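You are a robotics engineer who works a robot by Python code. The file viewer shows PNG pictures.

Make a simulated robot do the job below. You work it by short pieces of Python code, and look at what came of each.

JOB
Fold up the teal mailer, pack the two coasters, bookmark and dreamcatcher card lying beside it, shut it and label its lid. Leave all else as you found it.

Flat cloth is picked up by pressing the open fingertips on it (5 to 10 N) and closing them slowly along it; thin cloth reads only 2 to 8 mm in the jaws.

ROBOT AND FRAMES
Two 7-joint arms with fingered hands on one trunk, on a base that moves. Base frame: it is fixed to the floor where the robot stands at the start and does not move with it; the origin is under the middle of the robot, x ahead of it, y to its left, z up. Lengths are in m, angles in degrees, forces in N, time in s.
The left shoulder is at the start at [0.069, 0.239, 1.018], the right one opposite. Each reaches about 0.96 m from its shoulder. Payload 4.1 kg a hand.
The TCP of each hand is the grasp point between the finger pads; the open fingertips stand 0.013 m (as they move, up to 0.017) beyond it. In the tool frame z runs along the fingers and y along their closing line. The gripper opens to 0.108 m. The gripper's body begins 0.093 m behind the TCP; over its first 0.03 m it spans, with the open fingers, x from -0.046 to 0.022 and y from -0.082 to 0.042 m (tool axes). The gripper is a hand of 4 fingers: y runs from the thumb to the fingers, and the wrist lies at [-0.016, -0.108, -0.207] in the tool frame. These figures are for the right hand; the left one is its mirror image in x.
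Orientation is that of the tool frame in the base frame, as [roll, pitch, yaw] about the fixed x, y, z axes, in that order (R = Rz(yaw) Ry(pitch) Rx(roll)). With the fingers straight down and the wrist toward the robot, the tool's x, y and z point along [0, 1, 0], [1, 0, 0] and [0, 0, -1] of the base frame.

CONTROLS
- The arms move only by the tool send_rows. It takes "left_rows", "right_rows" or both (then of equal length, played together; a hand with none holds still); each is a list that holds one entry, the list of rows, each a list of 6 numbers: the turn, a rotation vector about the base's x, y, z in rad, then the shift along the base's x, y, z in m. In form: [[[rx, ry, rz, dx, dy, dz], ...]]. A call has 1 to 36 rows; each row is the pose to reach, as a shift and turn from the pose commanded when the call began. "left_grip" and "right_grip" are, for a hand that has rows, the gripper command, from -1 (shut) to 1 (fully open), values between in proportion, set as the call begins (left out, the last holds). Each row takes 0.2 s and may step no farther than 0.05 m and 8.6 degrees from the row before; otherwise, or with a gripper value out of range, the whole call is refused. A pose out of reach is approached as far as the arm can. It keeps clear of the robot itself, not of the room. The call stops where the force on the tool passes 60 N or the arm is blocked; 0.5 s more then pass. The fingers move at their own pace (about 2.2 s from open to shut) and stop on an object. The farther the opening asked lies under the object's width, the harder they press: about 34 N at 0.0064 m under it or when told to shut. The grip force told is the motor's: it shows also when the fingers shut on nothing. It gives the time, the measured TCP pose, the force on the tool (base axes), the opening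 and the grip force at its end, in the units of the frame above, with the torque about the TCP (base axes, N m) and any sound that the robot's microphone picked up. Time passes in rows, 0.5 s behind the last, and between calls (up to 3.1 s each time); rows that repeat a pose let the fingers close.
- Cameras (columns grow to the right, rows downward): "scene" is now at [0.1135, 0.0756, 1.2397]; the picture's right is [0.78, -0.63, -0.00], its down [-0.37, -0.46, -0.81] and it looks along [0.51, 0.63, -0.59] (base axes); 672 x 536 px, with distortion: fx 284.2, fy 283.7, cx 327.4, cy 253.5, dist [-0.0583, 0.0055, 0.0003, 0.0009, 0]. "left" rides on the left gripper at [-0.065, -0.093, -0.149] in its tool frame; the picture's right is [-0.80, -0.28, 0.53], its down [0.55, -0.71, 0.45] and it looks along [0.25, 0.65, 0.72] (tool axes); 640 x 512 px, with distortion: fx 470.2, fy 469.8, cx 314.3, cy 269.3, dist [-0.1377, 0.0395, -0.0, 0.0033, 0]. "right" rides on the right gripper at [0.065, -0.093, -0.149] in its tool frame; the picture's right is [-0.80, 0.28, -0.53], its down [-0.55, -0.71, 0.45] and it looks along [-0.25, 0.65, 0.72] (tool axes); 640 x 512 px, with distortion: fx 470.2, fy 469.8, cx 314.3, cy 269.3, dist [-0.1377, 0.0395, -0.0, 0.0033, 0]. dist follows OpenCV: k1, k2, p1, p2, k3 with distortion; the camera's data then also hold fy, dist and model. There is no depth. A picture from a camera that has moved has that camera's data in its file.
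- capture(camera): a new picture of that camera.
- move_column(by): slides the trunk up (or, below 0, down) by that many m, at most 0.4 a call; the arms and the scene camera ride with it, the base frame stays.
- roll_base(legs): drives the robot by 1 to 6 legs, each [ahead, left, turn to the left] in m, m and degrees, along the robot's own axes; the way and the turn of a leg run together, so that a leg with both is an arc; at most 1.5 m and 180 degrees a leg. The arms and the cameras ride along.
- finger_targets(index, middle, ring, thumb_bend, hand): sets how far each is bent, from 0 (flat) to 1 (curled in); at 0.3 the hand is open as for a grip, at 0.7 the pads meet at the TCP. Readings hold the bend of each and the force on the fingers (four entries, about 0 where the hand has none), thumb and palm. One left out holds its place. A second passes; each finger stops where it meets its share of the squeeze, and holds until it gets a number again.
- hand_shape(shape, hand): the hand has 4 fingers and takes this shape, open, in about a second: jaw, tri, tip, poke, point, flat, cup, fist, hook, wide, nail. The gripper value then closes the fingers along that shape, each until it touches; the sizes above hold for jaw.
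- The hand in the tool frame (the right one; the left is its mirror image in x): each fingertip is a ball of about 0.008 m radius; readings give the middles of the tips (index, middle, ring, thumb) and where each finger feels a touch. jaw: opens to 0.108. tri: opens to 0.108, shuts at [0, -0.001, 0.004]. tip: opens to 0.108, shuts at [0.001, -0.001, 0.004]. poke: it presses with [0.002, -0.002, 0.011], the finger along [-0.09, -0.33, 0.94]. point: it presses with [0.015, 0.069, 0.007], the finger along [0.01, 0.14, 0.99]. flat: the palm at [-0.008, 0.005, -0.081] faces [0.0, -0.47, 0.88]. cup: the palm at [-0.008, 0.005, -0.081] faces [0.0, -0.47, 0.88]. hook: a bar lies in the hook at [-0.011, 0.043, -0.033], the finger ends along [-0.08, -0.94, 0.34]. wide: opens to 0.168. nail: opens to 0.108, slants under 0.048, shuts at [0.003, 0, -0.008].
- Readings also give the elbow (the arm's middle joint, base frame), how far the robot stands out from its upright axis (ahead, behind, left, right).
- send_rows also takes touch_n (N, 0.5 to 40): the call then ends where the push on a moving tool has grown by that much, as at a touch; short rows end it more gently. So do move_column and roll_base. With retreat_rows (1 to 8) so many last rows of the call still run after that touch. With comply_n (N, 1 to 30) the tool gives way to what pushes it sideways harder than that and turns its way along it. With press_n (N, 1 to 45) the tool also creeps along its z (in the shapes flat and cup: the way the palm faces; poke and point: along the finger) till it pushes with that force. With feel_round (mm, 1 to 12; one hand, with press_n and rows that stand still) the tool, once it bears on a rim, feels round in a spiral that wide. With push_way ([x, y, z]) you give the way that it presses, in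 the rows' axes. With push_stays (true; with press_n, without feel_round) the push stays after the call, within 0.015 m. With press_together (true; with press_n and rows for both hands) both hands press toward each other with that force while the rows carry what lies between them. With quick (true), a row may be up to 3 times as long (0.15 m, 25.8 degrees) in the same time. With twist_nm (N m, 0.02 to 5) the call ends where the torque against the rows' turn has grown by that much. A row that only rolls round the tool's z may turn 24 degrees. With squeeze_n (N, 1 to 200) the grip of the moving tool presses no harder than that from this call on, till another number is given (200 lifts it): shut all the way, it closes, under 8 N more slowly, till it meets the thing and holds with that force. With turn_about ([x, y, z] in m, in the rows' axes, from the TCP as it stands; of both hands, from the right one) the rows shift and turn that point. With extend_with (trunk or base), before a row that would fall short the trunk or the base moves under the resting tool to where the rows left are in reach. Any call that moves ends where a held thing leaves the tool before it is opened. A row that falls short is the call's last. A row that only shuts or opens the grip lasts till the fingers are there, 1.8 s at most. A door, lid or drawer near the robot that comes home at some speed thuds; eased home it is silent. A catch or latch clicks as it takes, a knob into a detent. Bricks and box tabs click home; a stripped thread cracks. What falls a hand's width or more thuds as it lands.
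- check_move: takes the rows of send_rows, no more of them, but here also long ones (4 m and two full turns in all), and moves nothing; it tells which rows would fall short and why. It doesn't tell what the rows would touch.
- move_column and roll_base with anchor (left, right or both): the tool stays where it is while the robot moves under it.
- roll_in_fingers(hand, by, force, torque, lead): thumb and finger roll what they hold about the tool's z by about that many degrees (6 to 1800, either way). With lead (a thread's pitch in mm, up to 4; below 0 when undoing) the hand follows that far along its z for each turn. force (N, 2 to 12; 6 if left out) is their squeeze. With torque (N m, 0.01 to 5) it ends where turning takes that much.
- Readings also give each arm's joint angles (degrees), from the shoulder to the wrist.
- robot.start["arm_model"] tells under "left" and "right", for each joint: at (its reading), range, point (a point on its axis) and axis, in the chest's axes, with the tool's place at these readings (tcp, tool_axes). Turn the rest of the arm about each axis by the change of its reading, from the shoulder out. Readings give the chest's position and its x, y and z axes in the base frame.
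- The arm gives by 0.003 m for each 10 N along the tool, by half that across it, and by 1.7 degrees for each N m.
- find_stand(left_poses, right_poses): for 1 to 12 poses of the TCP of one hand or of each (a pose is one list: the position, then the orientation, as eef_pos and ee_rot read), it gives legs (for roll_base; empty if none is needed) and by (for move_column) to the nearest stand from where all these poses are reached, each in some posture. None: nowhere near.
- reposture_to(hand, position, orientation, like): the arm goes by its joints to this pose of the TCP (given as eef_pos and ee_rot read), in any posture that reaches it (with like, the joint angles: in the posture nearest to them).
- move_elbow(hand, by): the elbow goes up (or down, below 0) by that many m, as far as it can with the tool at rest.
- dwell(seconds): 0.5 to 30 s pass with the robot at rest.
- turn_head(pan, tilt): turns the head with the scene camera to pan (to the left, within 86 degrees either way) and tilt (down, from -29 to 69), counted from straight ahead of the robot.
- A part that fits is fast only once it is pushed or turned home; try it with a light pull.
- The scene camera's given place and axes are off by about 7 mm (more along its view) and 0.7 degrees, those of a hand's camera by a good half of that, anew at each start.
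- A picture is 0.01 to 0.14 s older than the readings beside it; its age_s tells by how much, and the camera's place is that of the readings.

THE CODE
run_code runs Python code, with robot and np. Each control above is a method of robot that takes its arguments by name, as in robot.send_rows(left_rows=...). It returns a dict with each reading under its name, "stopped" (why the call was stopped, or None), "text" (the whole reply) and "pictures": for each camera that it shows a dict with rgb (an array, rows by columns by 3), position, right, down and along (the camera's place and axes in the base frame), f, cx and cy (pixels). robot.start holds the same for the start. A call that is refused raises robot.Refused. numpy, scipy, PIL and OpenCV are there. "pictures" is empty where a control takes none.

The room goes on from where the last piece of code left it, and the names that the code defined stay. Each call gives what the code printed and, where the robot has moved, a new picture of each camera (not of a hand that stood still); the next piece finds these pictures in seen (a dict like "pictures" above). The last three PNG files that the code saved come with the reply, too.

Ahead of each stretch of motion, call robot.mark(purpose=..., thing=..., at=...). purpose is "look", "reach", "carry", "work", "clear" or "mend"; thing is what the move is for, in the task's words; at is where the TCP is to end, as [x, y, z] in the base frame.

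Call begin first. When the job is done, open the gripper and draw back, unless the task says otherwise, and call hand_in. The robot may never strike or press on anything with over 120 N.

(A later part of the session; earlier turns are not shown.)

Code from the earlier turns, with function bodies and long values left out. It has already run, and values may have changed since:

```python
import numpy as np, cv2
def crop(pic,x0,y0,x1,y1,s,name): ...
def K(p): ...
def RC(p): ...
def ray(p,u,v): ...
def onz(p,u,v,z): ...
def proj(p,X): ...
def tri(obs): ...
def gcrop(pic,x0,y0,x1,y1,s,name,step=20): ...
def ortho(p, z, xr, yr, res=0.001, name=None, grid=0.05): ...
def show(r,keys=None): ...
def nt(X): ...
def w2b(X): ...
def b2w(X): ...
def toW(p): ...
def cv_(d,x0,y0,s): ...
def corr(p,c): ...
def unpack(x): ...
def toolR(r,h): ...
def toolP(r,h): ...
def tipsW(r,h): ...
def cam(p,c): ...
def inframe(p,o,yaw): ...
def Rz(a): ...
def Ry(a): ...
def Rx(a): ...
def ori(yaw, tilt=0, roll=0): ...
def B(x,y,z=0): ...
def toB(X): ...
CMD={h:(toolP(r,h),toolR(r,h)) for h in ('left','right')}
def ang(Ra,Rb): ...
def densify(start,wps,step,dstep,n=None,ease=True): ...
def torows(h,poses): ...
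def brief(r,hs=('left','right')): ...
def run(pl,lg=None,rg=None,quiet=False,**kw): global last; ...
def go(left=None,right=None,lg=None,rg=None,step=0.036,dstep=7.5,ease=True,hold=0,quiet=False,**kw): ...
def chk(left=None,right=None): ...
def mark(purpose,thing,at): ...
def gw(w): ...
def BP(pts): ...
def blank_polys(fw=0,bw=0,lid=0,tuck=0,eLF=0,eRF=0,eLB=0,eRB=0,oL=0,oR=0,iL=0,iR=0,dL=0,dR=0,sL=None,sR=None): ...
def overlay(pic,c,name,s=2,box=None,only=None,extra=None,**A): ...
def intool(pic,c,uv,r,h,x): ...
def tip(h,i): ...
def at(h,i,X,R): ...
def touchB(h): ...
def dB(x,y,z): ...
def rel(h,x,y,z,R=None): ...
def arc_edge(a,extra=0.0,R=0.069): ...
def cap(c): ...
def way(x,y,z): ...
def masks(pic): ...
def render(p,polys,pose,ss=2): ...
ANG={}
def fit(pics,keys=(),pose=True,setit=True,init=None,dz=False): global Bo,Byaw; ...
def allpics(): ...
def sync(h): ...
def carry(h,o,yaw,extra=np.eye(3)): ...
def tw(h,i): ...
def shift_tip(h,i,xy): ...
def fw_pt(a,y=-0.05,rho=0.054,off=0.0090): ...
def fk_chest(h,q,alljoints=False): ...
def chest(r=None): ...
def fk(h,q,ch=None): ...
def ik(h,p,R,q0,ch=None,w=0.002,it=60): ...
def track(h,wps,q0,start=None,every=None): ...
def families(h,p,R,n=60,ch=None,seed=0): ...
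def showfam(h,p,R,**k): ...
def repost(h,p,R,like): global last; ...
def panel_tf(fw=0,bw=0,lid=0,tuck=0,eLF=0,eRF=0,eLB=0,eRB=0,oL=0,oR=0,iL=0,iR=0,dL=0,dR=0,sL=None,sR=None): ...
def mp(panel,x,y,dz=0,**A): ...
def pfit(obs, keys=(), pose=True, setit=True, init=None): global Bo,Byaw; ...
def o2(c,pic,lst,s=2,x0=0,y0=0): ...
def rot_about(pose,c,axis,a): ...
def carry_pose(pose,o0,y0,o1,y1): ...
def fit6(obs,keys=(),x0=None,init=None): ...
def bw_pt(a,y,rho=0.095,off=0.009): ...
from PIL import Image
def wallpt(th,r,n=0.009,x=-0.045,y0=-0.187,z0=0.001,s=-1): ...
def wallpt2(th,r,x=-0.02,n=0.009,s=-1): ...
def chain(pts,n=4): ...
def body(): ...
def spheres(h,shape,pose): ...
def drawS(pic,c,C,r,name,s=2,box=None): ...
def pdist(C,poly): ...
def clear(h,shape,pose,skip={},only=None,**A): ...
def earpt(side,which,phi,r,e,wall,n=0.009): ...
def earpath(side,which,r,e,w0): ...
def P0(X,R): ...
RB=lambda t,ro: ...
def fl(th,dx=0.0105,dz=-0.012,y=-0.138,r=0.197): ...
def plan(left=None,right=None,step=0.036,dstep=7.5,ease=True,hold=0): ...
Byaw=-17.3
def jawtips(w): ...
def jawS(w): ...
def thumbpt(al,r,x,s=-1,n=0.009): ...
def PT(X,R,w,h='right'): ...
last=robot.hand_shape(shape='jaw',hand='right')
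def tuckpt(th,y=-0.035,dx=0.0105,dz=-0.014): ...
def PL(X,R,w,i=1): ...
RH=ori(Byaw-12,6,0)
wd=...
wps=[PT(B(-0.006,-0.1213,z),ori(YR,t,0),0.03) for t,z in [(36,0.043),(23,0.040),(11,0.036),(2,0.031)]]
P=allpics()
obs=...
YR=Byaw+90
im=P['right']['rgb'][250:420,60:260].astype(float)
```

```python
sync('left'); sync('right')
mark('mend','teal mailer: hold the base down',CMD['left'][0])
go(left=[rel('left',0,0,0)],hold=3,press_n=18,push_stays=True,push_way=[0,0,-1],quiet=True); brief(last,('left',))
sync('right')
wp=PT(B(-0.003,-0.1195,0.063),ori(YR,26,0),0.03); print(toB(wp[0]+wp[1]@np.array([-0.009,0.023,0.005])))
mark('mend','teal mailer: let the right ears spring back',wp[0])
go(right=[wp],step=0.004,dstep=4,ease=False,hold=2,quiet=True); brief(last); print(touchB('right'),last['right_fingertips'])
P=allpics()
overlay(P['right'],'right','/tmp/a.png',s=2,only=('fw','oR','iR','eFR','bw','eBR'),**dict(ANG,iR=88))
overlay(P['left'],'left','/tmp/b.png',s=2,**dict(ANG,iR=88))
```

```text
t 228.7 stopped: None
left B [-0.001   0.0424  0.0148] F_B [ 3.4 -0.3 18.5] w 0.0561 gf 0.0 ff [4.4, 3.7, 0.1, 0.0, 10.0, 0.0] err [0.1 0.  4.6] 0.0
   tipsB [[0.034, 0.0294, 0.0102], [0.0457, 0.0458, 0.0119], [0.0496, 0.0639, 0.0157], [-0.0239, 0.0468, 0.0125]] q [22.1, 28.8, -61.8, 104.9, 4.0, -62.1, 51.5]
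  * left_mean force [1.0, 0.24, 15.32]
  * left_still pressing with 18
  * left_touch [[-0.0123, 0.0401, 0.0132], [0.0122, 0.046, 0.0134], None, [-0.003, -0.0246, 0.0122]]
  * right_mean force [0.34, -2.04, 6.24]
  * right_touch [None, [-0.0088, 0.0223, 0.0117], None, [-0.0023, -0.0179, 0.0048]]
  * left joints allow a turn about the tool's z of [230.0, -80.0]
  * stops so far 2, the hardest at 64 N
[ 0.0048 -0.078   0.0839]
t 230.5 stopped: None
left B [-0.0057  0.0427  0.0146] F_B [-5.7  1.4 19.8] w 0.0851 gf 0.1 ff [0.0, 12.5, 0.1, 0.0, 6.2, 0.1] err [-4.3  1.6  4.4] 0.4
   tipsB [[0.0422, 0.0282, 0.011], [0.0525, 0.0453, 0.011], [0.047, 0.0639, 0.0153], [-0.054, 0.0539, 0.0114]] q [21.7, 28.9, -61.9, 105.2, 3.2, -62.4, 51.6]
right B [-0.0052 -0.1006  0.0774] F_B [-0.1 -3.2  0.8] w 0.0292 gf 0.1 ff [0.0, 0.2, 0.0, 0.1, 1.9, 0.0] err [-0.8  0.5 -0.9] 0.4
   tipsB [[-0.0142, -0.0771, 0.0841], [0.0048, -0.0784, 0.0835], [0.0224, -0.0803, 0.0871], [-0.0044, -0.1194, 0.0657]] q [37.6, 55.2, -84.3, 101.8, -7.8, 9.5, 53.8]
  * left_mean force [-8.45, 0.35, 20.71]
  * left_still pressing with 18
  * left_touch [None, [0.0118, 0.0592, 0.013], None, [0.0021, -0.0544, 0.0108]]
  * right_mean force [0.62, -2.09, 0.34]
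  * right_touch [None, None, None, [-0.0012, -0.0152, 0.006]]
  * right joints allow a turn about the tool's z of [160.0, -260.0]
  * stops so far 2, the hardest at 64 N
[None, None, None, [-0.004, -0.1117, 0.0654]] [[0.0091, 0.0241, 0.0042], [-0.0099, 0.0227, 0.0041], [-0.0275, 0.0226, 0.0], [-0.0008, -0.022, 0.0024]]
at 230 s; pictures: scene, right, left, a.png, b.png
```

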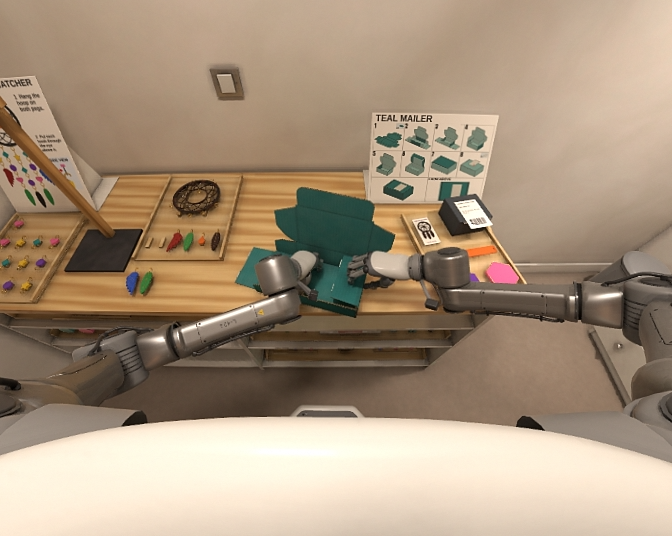

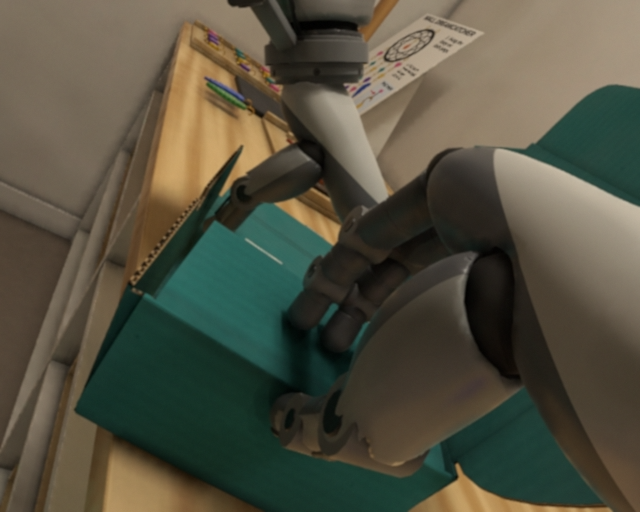

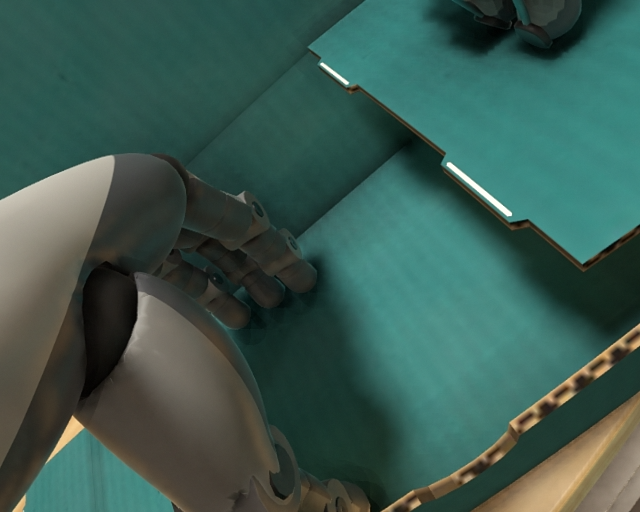

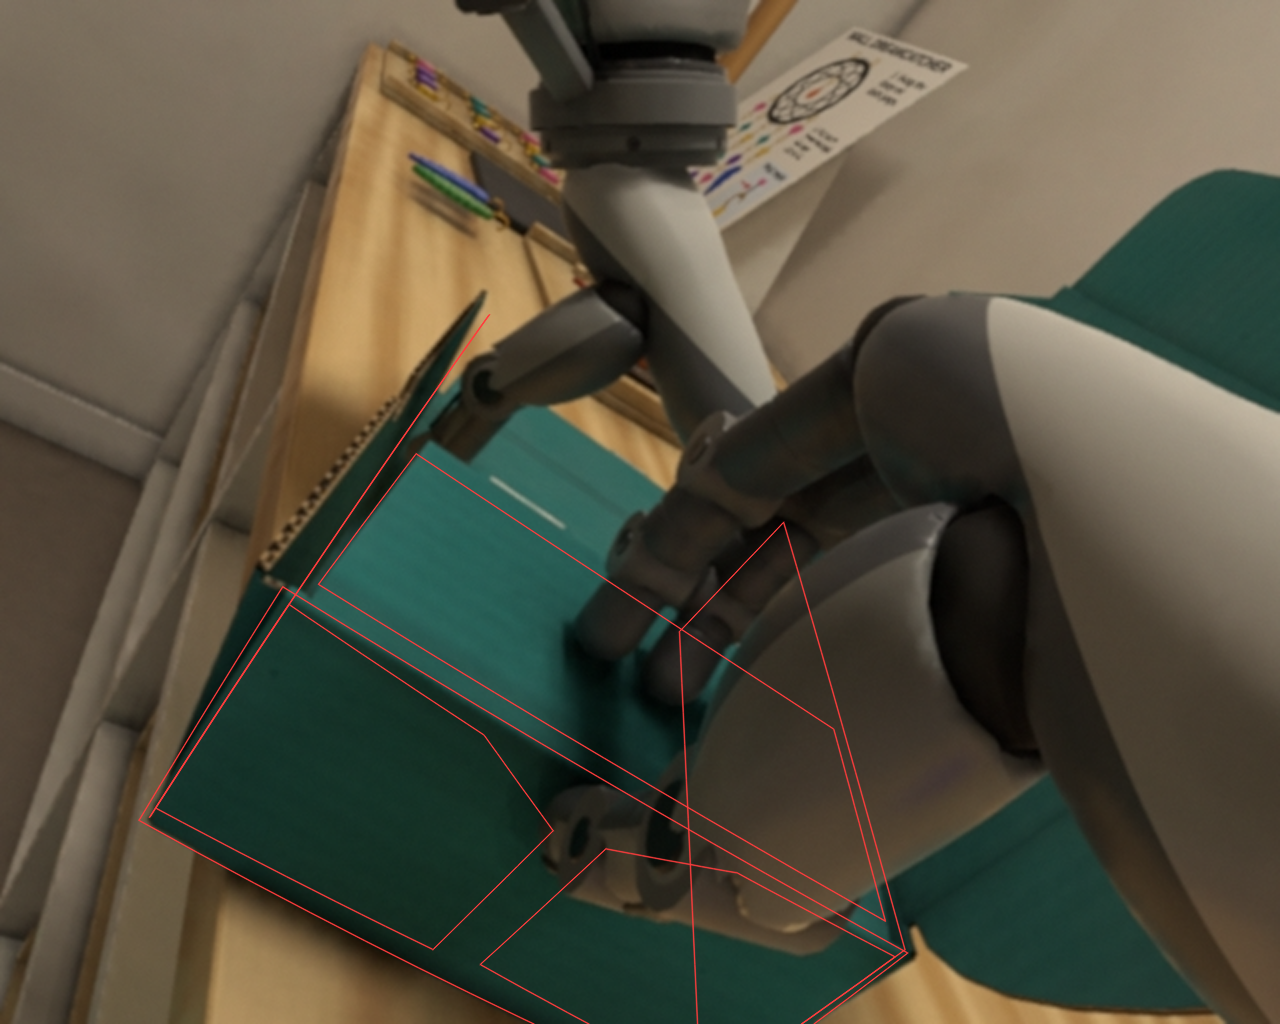

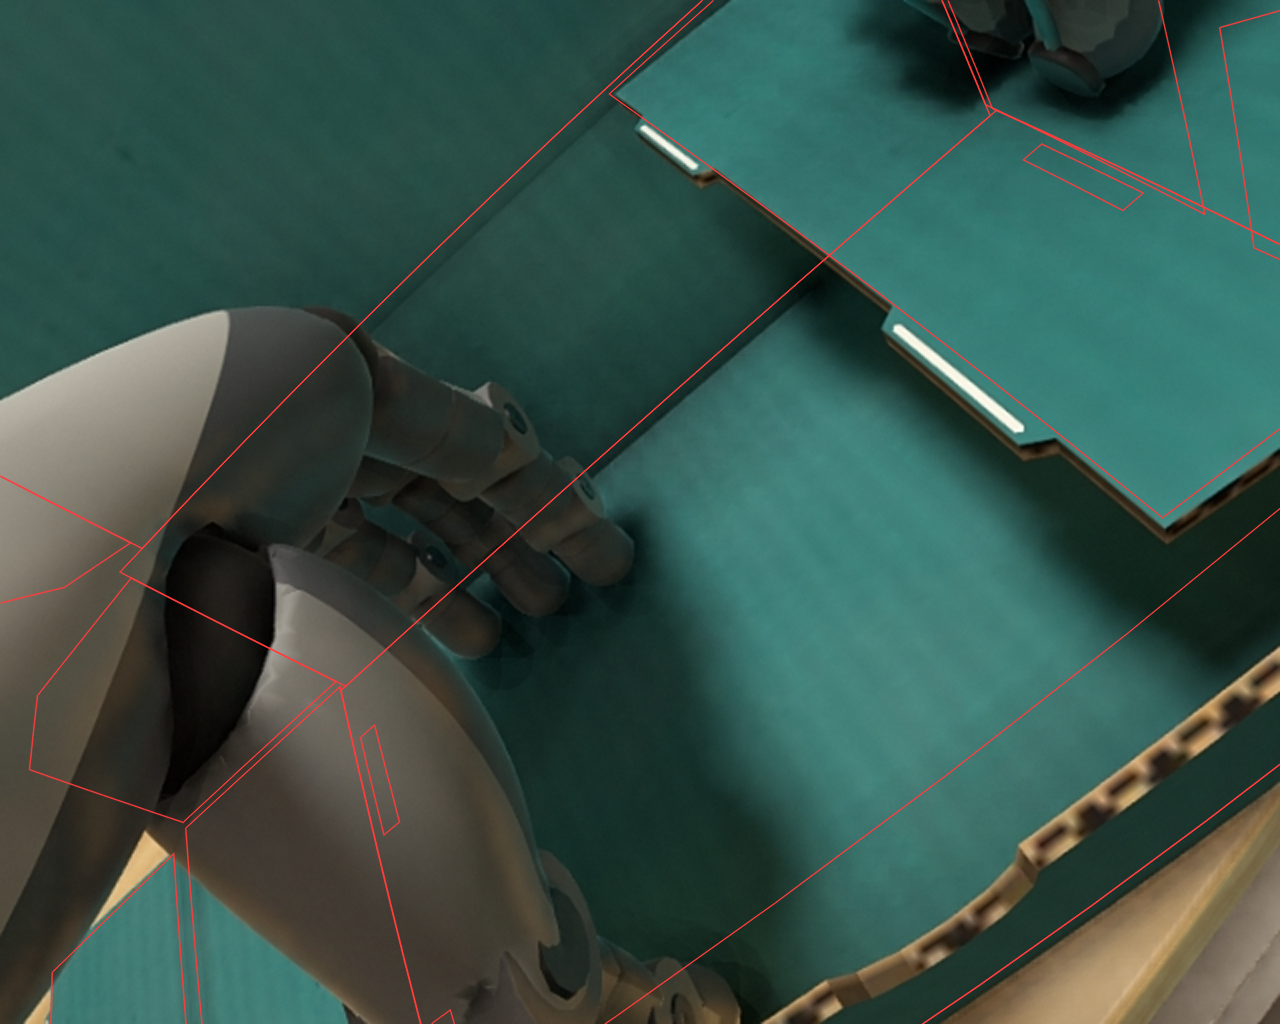

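```python
wps=[PT(B(-0.004,-0.1205,z),ori(YR,t,0),0.03) for t,z in [(21,0.054),(14,0.044),(8,0.036),(3,0.031)]]
mark('work','teal mailer: roll the right inner wall over',wps[-1][0])
go(right=wps,step=0.005,dstep=4,ease=False,touch_n=9,quiet=True); brief(last); print(touchB('right'),last['right_fingertips'])
P=allpics()
overlay(P['right'],'right','/tmp/a.png',s=2,only=('fw','oR','iR','eFR','bw','eBR'),**dict(ANG,iR=150))
overlay(P['left'],'left','/tmp/b.png',s=2,**dict(ANG,iR=150))
```

```text
t 231.8 stopped: stopped in row 4 (right hand): the force on the tool changed by as much as was asked; the commanded pose now lies on the row's line, as far along as the tool got
left B [-0.0018  0.0412  0.0154] F_B [ 4.2 -1.5 16.1] w 0.0868 gf 0.1 ff [0.0, 9.6, 0.1, 0.0, 7.1, 0.0] err [-0.9 -0.9  5.2] 0.6
   tipsB [[0.0461, 0.0266, 0.0113], [0.0524, 0.0438, 0.0121], [0.051, 0.0623, 0.0155], [-0.0517, 0.0547, 0.012]] q [22.3, 28.7, -61.9, 104.9, 4.2, -62.8, 51.4]
right B [-0.0047 -0.1007  0.0713] F_B [-0.9 -0.3  3.9] w 0.0313 gf 0.1 ff [0.1, 3.8, 0.0, 0.0, 0.1, 0.0] err [-0.2 -0.2  1.1] 0.0
   tipsB [[-0.0138, -0.0767, 0.0762], [0.0048, -0.0788, 0.0753], [0.0228, -0.0797, 0.0796], [-0.0042, -0.1211, 0.0598]] q [42.5, 55.4, -89.7, 102.9, -8.0, 5.4, 56.6]
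  * left_still pressing with 18
  * left_touch [None, [0.0129, 0.0545, 0.0117], None, [0.0023, -0.0571, 0.0106]]
  * right_touch [None, [-0.009, 0.0202, 0.013], None, None]
  * right joints allow a turn about the tool's z of [150.0, -270.0]
  * stops so far 2, the hardest at 64 N
  * stopped in row 4 (right hand) the force on the tool changed by as much as was asked; the commanded pose now lies on the row's line, as far along as the tool got
[None, [0.0043, -0.0771, 0.0666], None, None] [[0.0091, 0.0241, 0.0042], [-0.0095, 0.0218, 0.0043], [-0.0275, 0.0226, 0.0], [-0.0005, -0.0232, 0.0032]]
at 232 s; pictures: scene, right, a.png, b.png
```

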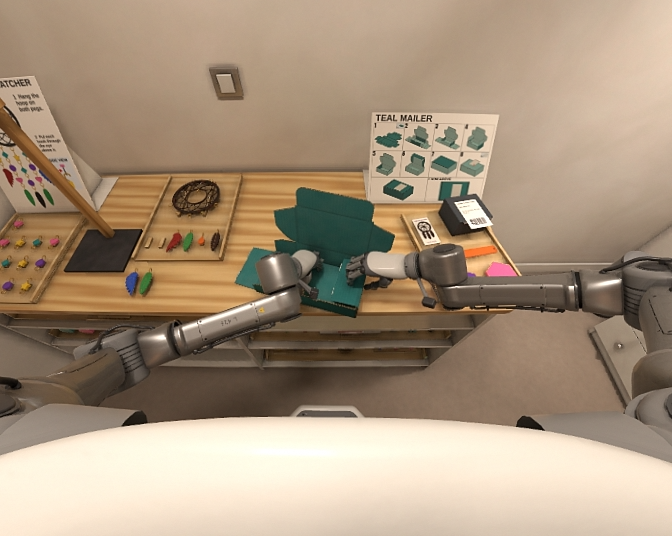

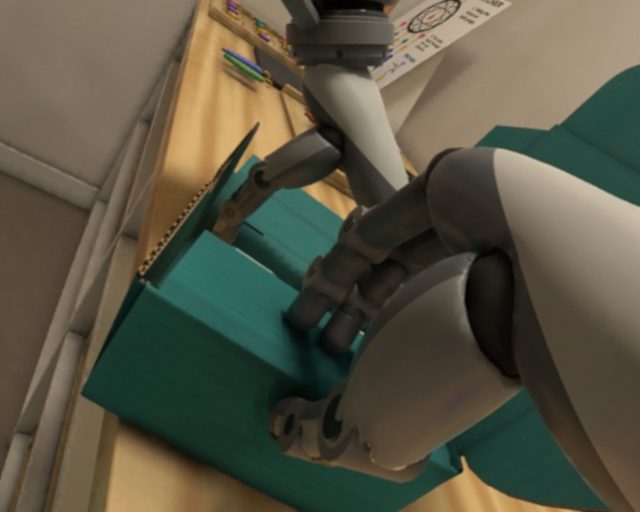

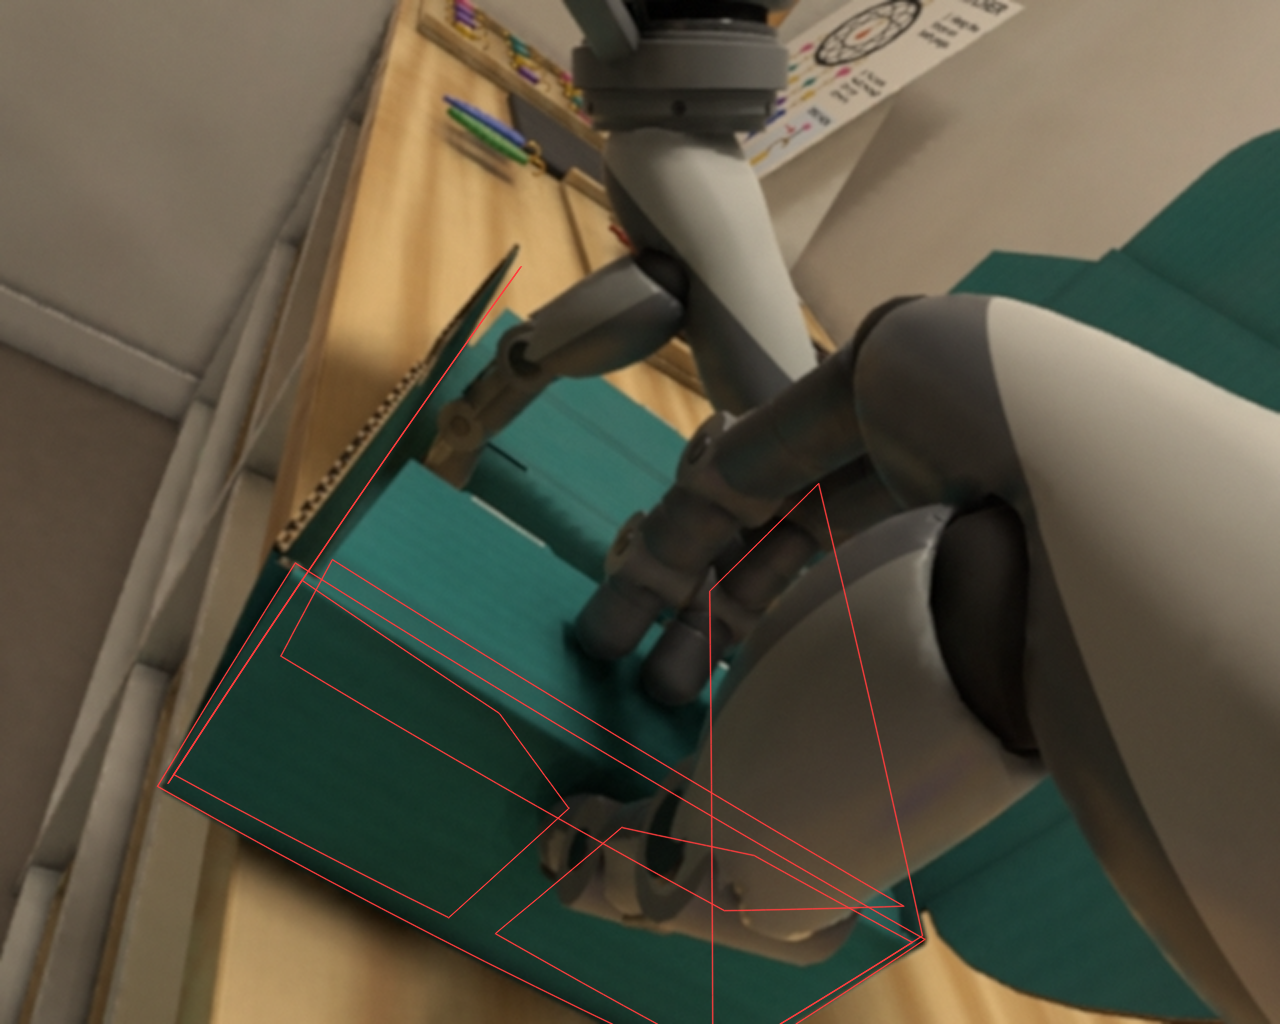

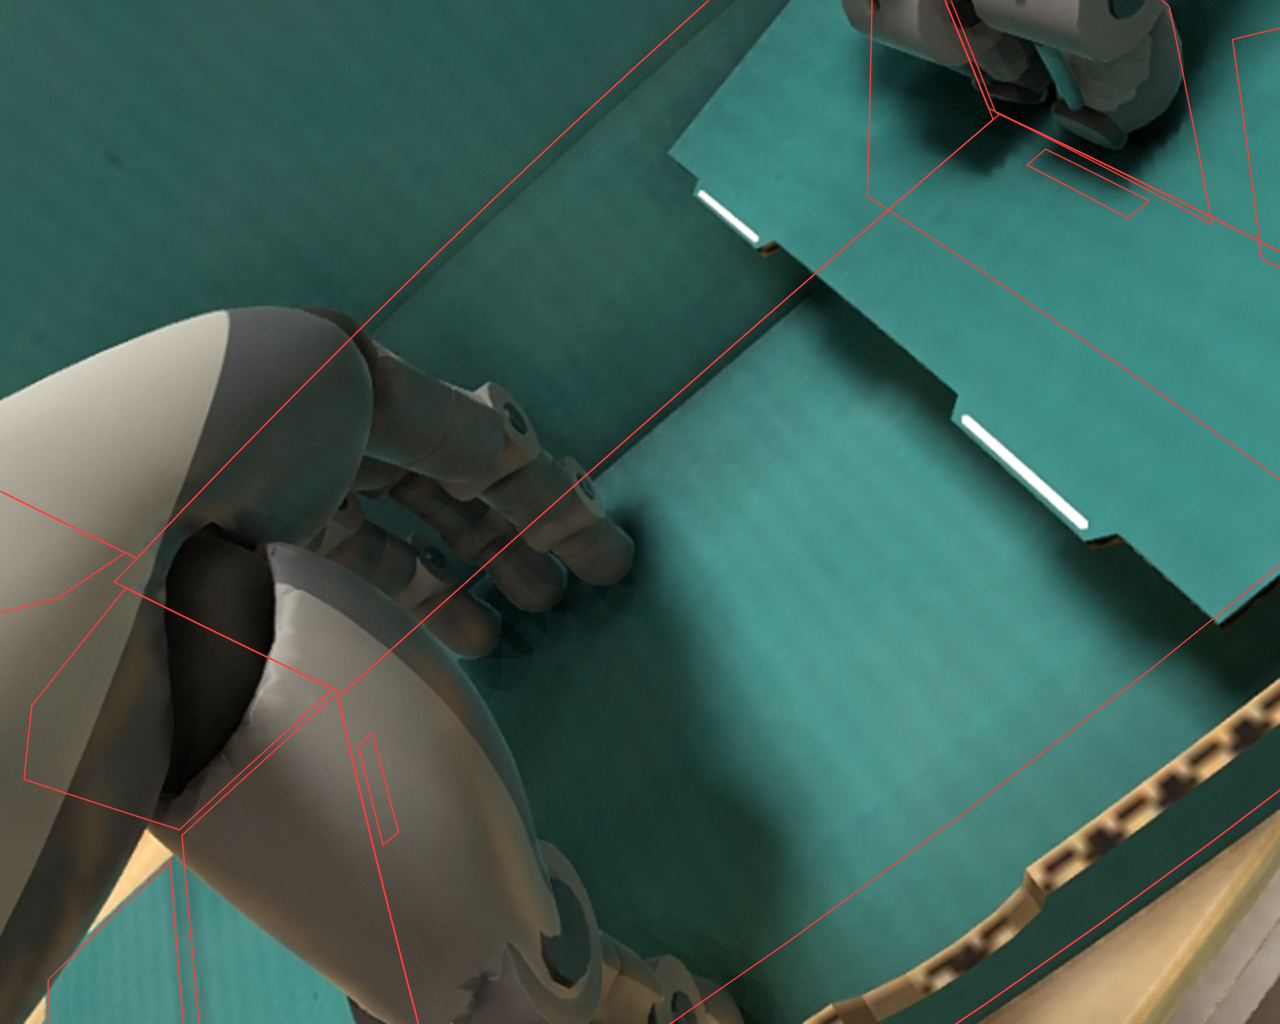

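```python
wps=[PT(B(-0.004,-0.1265,0.063),ori(YR,21,0),0.03)]+[PT(B(-0.004,y,z),ori(YR,t,0),0.03) for t,y,z in [(19,-0.1265,0.054),(14,-0.1255,0.044),(8,-0.1245,0.036),(3,-0.124,0.031)]]
mark('work','teal mailer: roll the right inner wall over',wps[-1][0])
go(right=wps,step=0.004,dstep=4,ease=False,touch_n=10,quiet=True); brief(last); print(touchB('right'),last['right_fingertips'])
P=allpics()
overlay(P['right'],'right','/tmp/a.png',s=2,only=('fw','oR','iR','eFR','bw','eBR'),**dict(ANG,iR=150))
overlay(P['left'],'left','/tmp/b.png',s=2,**dict(ANG,iR=150))
```

```text
t 235.0 stopped: None
left B [-0.0015  0.0413  0.0156] F_B [ 2.7 -0.9 18.8] w 0.0824 gf 0.1 ff [0.0, 11.7, 0.0, 0.1, 7.2, 0.0] err [-0.7 -0.9  5.4] 0.5
   tipsB [[0.0463, 0.0266, 0.0118], [0.0473, 0.0447, 0.013], [0.0512, 0.0622, 0.0161], [-0.0492, 0.0545, 0.012]] q [22.3, 28.7, -61.9, 105.0, 4.0, -62.7, 51.3]
right B [-0.0062 -0.0999  0.0389] F_B [0.2 1.6 2.1] w 0.0303 gf 0.0 ff [0.8, 2.2, 0.0, 0.0, 0.0, 0.0] err [-0.7  1.2  1.1] 0.3
   tipsB [[-0.0153, -0.0756, 0.0361], [0.0033, -0.0779, 0.0358], [0.0213, -0.0773, 0.0401], [-0.005, -0.1234, 0.0346]] q [64.3, 49.0, -115.0, 103.9, -0.6, -8.1, 65.2]
  * left_still pressing with 18
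  * left_touch [None, [0.0105, 0.0481, 0.0133], None, [0.0022, -0.0556, 0.0104]]
  * right_touch [[0.0088, 0.0167, 0.0068], [-0.0102, 0.0164, 0.0071], None, None]
  * right joints allow a turn about the tool's z of [130.0, -290.0]
  * stops so far 2, the hardest at 64 N
[[-0.015, -0.0828, 0.0331], [0.004, -0.0831, 0.0327], None, None] [[0.0091, 0.0241, 0.0042], [-0.0095, 0.0218, 0.0043], [-0.0275, 0.0226, 0.0], [-0.0012, -0.0237, 0.003]]
at 235 s; pictures: scene, right, left, a.png, b.png
```

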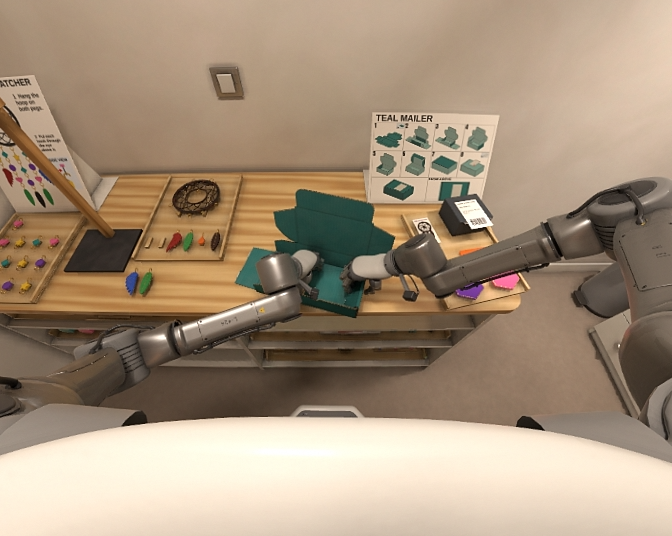

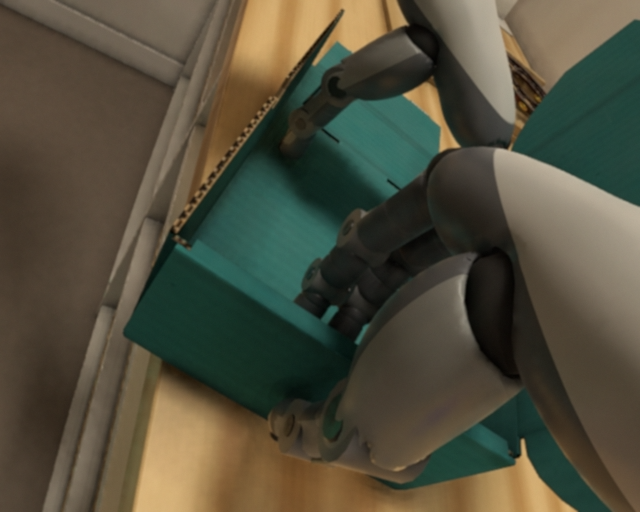

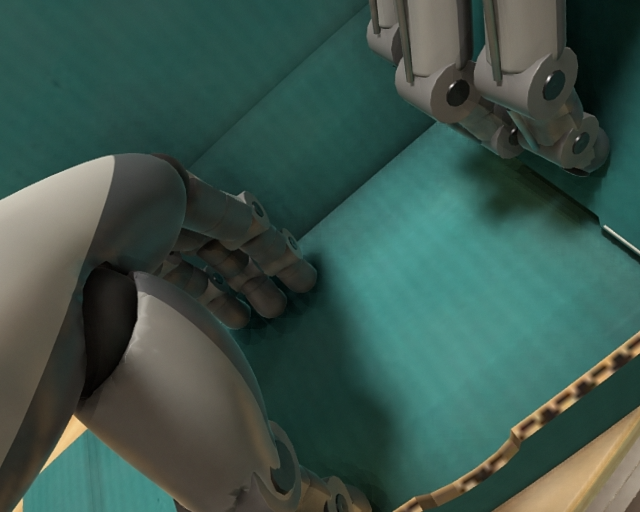

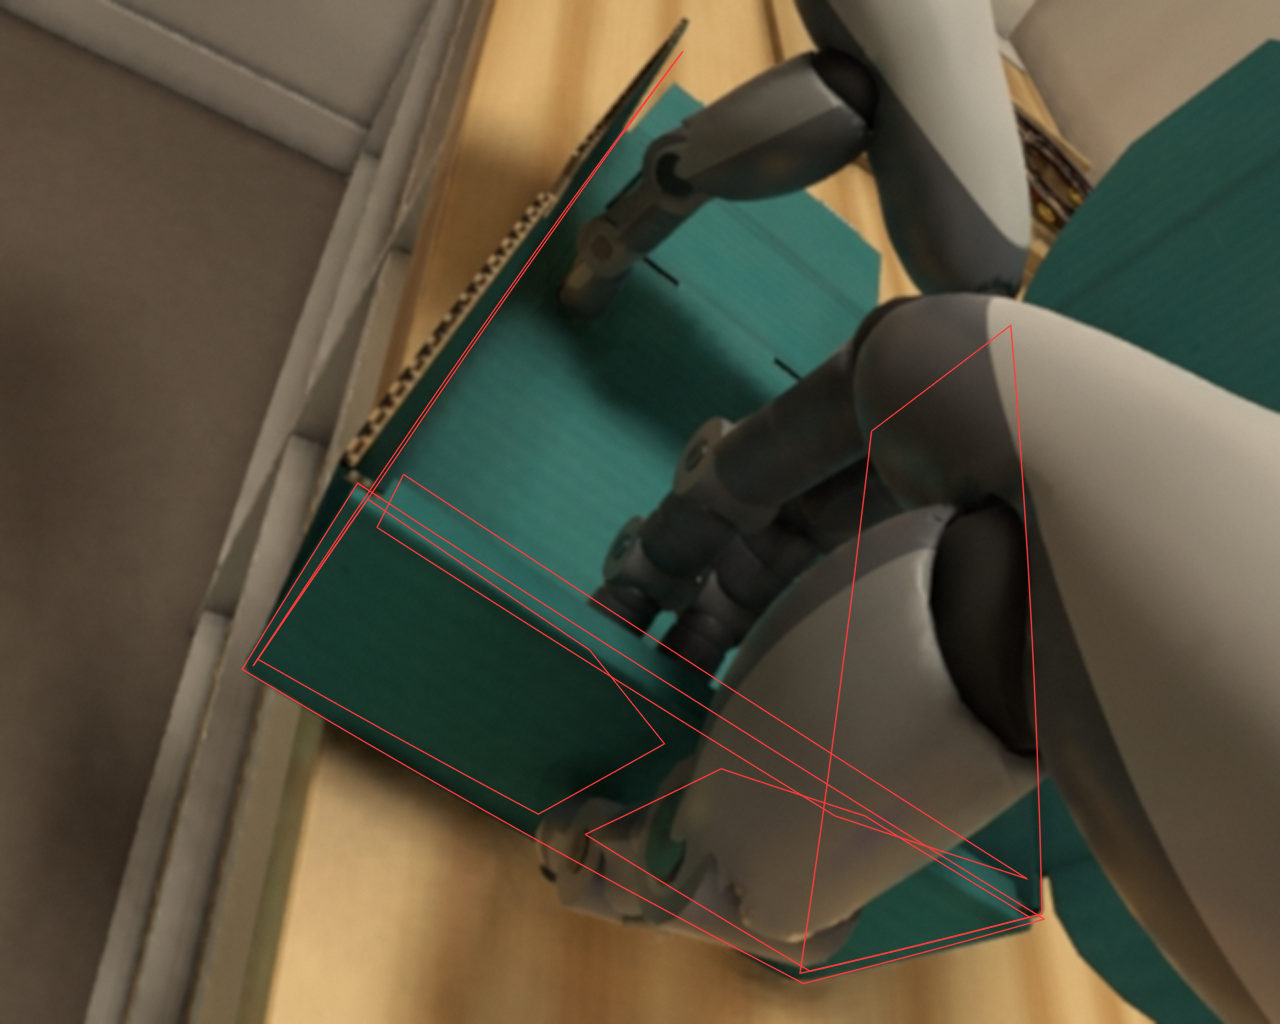

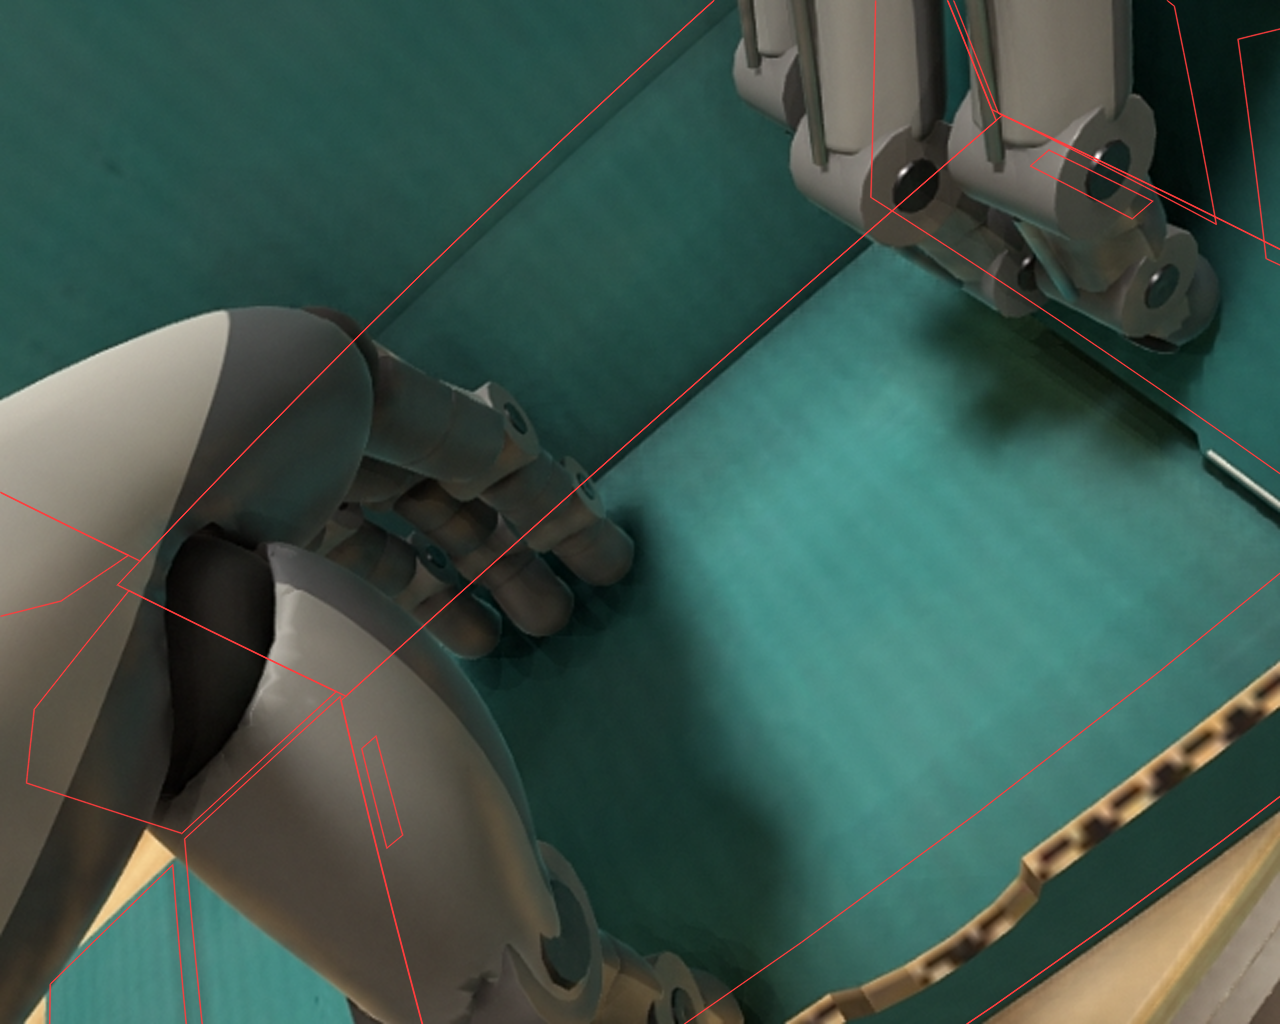

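```python
import inspect
P=allpics()
for c in P: Image.fromarray(cv2.resize(P[c]['rgb'],None,fx=2,fy=2,interpolation=cv2.INTER_CUBIC)).save(c+'.png')
brief(last)
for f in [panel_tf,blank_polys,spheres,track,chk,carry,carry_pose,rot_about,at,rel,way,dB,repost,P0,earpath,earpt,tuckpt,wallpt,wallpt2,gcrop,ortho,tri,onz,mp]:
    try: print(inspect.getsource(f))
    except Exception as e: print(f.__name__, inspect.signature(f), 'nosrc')
```

```text
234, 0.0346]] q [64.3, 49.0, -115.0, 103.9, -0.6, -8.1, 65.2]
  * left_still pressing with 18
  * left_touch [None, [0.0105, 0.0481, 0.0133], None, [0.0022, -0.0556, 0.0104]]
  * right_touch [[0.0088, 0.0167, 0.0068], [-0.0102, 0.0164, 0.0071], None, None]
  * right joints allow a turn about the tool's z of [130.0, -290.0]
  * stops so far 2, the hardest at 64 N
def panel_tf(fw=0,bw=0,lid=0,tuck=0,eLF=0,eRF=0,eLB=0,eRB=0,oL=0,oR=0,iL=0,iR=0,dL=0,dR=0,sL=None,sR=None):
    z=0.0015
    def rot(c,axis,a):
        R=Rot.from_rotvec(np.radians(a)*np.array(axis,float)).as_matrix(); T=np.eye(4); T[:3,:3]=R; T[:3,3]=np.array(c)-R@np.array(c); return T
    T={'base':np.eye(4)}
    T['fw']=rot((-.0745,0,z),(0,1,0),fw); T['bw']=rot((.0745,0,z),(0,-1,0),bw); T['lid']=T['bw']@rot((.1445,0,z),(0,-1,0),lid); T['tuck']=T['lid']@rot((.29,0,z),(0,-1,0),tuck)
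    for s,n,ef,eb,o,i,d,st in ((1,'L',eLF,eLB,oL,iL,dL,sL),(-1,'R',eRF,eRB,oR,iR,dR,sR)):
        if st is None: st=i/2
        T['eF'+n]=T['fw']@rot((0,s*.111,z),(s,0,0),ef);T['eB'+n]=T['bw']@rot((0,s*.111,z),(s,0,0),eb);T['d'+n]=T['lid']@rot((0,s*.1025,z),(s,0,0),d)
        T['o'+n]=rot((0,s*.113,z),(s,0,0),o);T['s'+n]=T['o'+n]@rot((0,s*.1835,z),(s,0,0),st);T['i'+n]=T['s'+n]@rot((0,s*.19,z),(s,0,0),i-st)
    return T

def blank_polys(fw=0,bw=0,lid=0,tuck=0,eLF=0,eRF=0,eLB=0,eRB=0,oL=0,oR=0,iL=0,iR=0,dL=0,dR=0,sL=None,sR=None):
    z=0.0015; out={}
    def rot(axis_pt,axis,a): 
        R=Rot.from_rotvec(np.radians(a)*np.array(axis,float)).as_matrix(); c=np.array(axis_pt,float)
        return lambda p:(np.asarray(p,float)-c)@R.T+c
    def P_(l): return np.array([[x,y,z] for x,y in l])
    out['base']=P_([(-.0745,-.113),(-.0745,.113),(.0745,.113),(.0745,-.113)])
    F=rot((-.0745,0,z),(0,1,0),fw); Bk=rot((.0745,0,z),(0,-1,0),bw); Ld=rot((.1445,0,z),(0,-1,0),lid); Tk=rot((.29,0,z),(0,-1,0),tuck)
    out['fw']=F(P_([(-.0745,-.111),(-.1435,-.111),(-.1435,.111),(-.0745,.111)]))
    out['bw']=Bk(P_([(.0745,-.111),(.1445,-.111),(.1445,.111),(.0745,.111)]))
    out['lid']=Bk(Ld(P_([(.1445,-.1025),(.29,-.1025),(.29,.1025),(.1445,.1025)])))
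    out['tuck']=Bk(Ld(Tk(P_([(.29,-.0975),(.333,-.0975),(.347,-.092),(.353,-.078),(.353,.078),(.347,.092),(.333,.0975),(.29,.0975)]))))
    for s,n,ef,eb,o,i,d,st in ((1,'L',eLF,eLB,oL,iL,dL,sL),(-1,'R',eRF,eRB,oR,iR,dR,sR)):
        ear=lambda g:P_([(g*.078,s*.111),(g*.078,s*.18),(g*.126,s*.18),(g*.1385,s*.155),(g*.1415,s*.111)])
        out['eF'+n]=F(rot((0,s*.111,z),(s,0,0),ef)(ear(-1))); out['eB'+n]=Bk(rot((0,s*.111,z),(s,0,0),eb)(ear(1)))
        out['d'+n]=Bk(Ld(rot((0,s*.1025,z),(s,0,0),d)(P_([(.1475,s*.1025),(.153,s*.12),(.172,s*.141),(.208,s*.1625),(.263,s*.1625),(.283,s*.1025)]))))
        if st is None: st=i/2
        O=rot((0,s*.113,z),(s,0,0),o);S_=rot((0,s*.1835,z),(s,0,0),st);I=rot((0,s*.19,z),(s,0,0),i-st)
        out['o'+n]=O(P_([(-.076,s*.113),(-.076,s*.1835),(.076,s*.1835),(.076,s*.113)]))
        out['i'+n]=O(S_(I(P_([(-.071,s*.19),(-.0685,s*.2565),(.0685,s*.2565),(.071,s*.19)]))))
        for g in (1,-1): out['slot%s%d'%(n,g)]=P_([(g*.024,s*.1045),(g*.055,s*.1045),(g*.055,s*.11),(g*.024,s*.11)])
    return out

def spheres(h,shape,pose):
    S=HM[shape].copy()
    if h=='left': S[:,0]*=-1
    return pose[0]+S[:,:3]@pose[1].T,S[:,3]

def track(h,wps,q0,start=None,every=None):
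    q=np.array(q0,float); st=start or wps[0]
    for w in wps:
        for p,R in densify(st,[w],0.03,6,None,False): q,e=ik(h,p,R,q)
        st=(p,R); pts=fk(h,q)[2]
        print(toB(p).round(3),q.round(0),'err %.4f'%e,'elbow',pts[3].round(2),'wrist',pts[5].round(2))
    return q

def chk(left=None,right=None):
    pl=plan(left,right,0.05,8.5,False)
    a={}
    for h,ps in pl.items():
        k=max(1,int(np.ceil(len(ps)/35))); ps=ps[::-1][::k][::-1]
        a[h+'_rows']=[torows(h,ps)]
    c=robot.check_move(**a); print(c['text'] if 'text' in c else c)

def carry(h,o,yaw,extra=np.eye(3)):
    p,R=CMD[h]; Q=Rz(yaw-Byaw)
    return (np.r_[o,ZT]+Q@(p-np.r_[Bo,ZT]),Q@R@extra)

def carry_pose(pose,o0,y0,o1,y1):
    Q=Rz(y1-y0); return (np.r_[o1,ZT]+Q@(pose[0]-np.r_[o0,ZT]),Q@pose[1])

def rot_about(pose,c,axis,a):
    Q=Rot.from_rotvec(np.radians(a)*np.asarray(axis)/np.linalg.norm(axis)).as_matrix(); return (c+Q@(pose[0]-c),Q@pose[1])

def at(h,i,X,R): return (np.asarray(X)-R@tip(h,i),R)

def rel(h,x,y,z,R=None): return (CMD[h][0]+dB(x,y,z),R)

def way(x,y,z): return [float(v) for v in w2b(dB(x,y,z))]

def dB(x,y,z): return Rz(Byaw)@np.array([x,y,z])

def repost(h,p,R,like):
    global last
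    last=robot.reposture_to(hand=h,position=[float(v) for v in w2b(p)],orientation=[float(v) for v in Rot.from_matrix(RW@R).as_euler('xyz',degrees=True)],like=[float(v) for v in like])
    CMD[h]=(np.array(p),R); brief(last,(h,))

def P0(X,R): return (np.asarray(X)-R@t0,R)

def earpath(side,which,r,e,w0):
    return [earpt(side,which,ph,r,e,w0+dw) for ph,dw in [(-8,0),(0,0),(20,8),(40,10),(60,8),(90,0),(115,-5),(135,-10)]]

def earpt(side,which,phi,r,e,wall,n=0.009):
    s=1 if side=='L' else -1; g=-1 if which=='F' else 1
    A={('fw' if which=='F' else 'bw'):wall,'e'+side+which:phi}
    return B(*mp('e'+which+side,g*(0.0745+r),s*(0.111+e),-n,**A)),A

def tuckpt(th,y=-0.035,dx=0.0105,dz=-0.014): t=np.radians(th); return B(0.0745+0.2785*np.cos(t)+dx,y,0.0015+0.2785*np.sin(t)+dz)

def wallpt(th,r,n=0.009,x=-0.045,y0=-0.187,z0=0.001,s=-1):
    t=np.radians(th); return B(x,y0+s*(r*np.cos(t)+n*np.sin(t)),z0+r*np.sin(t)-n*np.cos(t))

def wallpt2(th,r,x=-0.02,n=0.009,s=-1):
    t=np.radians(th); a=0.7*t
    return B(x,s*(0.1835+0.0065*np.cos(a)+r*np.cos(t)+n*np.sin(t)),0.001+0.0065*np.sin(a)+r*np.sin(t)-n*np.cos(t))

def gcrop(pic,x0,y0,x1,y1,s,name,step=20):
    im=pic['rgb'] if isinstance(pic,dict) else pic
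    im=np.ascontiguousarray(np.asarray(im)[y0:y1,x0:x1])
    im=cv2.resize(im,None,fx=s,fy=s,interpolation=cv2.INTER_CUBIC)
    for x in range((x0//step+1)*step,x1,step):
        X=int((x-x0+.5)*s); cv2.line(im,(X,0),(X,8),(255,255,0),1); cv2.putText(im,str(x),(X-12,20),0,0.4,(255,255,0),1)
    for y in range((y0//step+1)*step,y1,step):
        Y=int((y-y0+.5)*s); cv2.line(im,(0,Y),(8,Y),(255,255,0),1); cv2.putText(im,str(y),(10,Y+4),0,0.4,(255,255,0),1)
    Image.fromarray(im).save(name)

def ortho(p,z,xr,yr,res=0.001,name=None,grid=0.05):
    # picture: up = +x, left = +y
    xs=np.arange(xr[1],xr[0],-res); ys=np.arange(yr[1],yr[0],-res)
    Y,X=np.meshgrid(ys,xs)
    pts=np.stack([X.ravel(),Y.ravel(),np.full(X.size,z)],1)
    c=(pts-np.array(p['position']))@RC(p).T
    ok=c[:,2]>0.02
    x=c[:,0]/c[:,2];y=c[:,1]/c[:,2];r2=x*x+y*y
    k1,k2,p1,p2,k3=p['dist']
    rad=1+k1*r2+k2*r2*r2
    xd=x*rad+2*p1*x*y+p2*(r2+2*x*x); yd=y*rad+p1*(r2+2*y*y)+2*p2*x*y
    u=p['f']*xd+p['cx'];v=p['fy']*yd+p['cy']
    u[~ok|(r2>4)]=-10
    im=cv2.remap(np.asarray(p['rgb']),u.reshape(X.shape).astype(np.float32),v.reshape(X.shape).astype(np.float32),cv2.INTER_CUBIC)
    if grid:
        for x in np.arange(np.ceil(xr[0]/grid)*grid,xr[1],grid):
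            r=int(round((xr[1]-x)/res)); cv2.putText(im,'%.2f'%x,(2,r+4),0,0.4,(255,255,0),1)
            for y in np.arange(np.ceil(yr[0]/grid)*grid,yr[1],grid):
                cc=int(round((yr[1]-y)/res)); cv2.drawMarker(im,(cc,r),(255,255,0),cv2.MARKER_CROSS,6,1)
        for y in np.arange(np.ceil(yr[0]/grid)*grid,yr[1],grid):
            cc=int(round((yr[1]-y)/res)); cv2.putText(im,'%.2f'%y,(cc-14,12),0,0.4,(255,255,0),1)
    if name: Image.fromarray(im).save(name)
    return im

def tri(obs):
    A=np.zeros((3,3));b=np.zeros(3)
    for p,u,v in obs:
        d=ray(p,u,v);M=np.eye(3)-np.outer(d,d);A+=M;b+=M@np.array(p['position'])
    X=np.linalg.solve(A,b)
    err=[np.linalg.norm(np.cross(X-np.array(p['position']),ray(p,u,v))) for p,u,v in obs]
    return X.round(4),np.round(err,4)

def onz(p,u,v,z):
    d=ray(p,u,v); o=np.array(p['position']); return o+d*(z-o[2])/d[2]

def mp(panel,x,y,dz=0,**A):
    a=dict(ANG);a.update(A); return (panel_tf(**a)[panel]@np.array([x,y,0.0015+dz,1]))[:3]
at 235 s; pictures: scene.png, left.png, right.png
```

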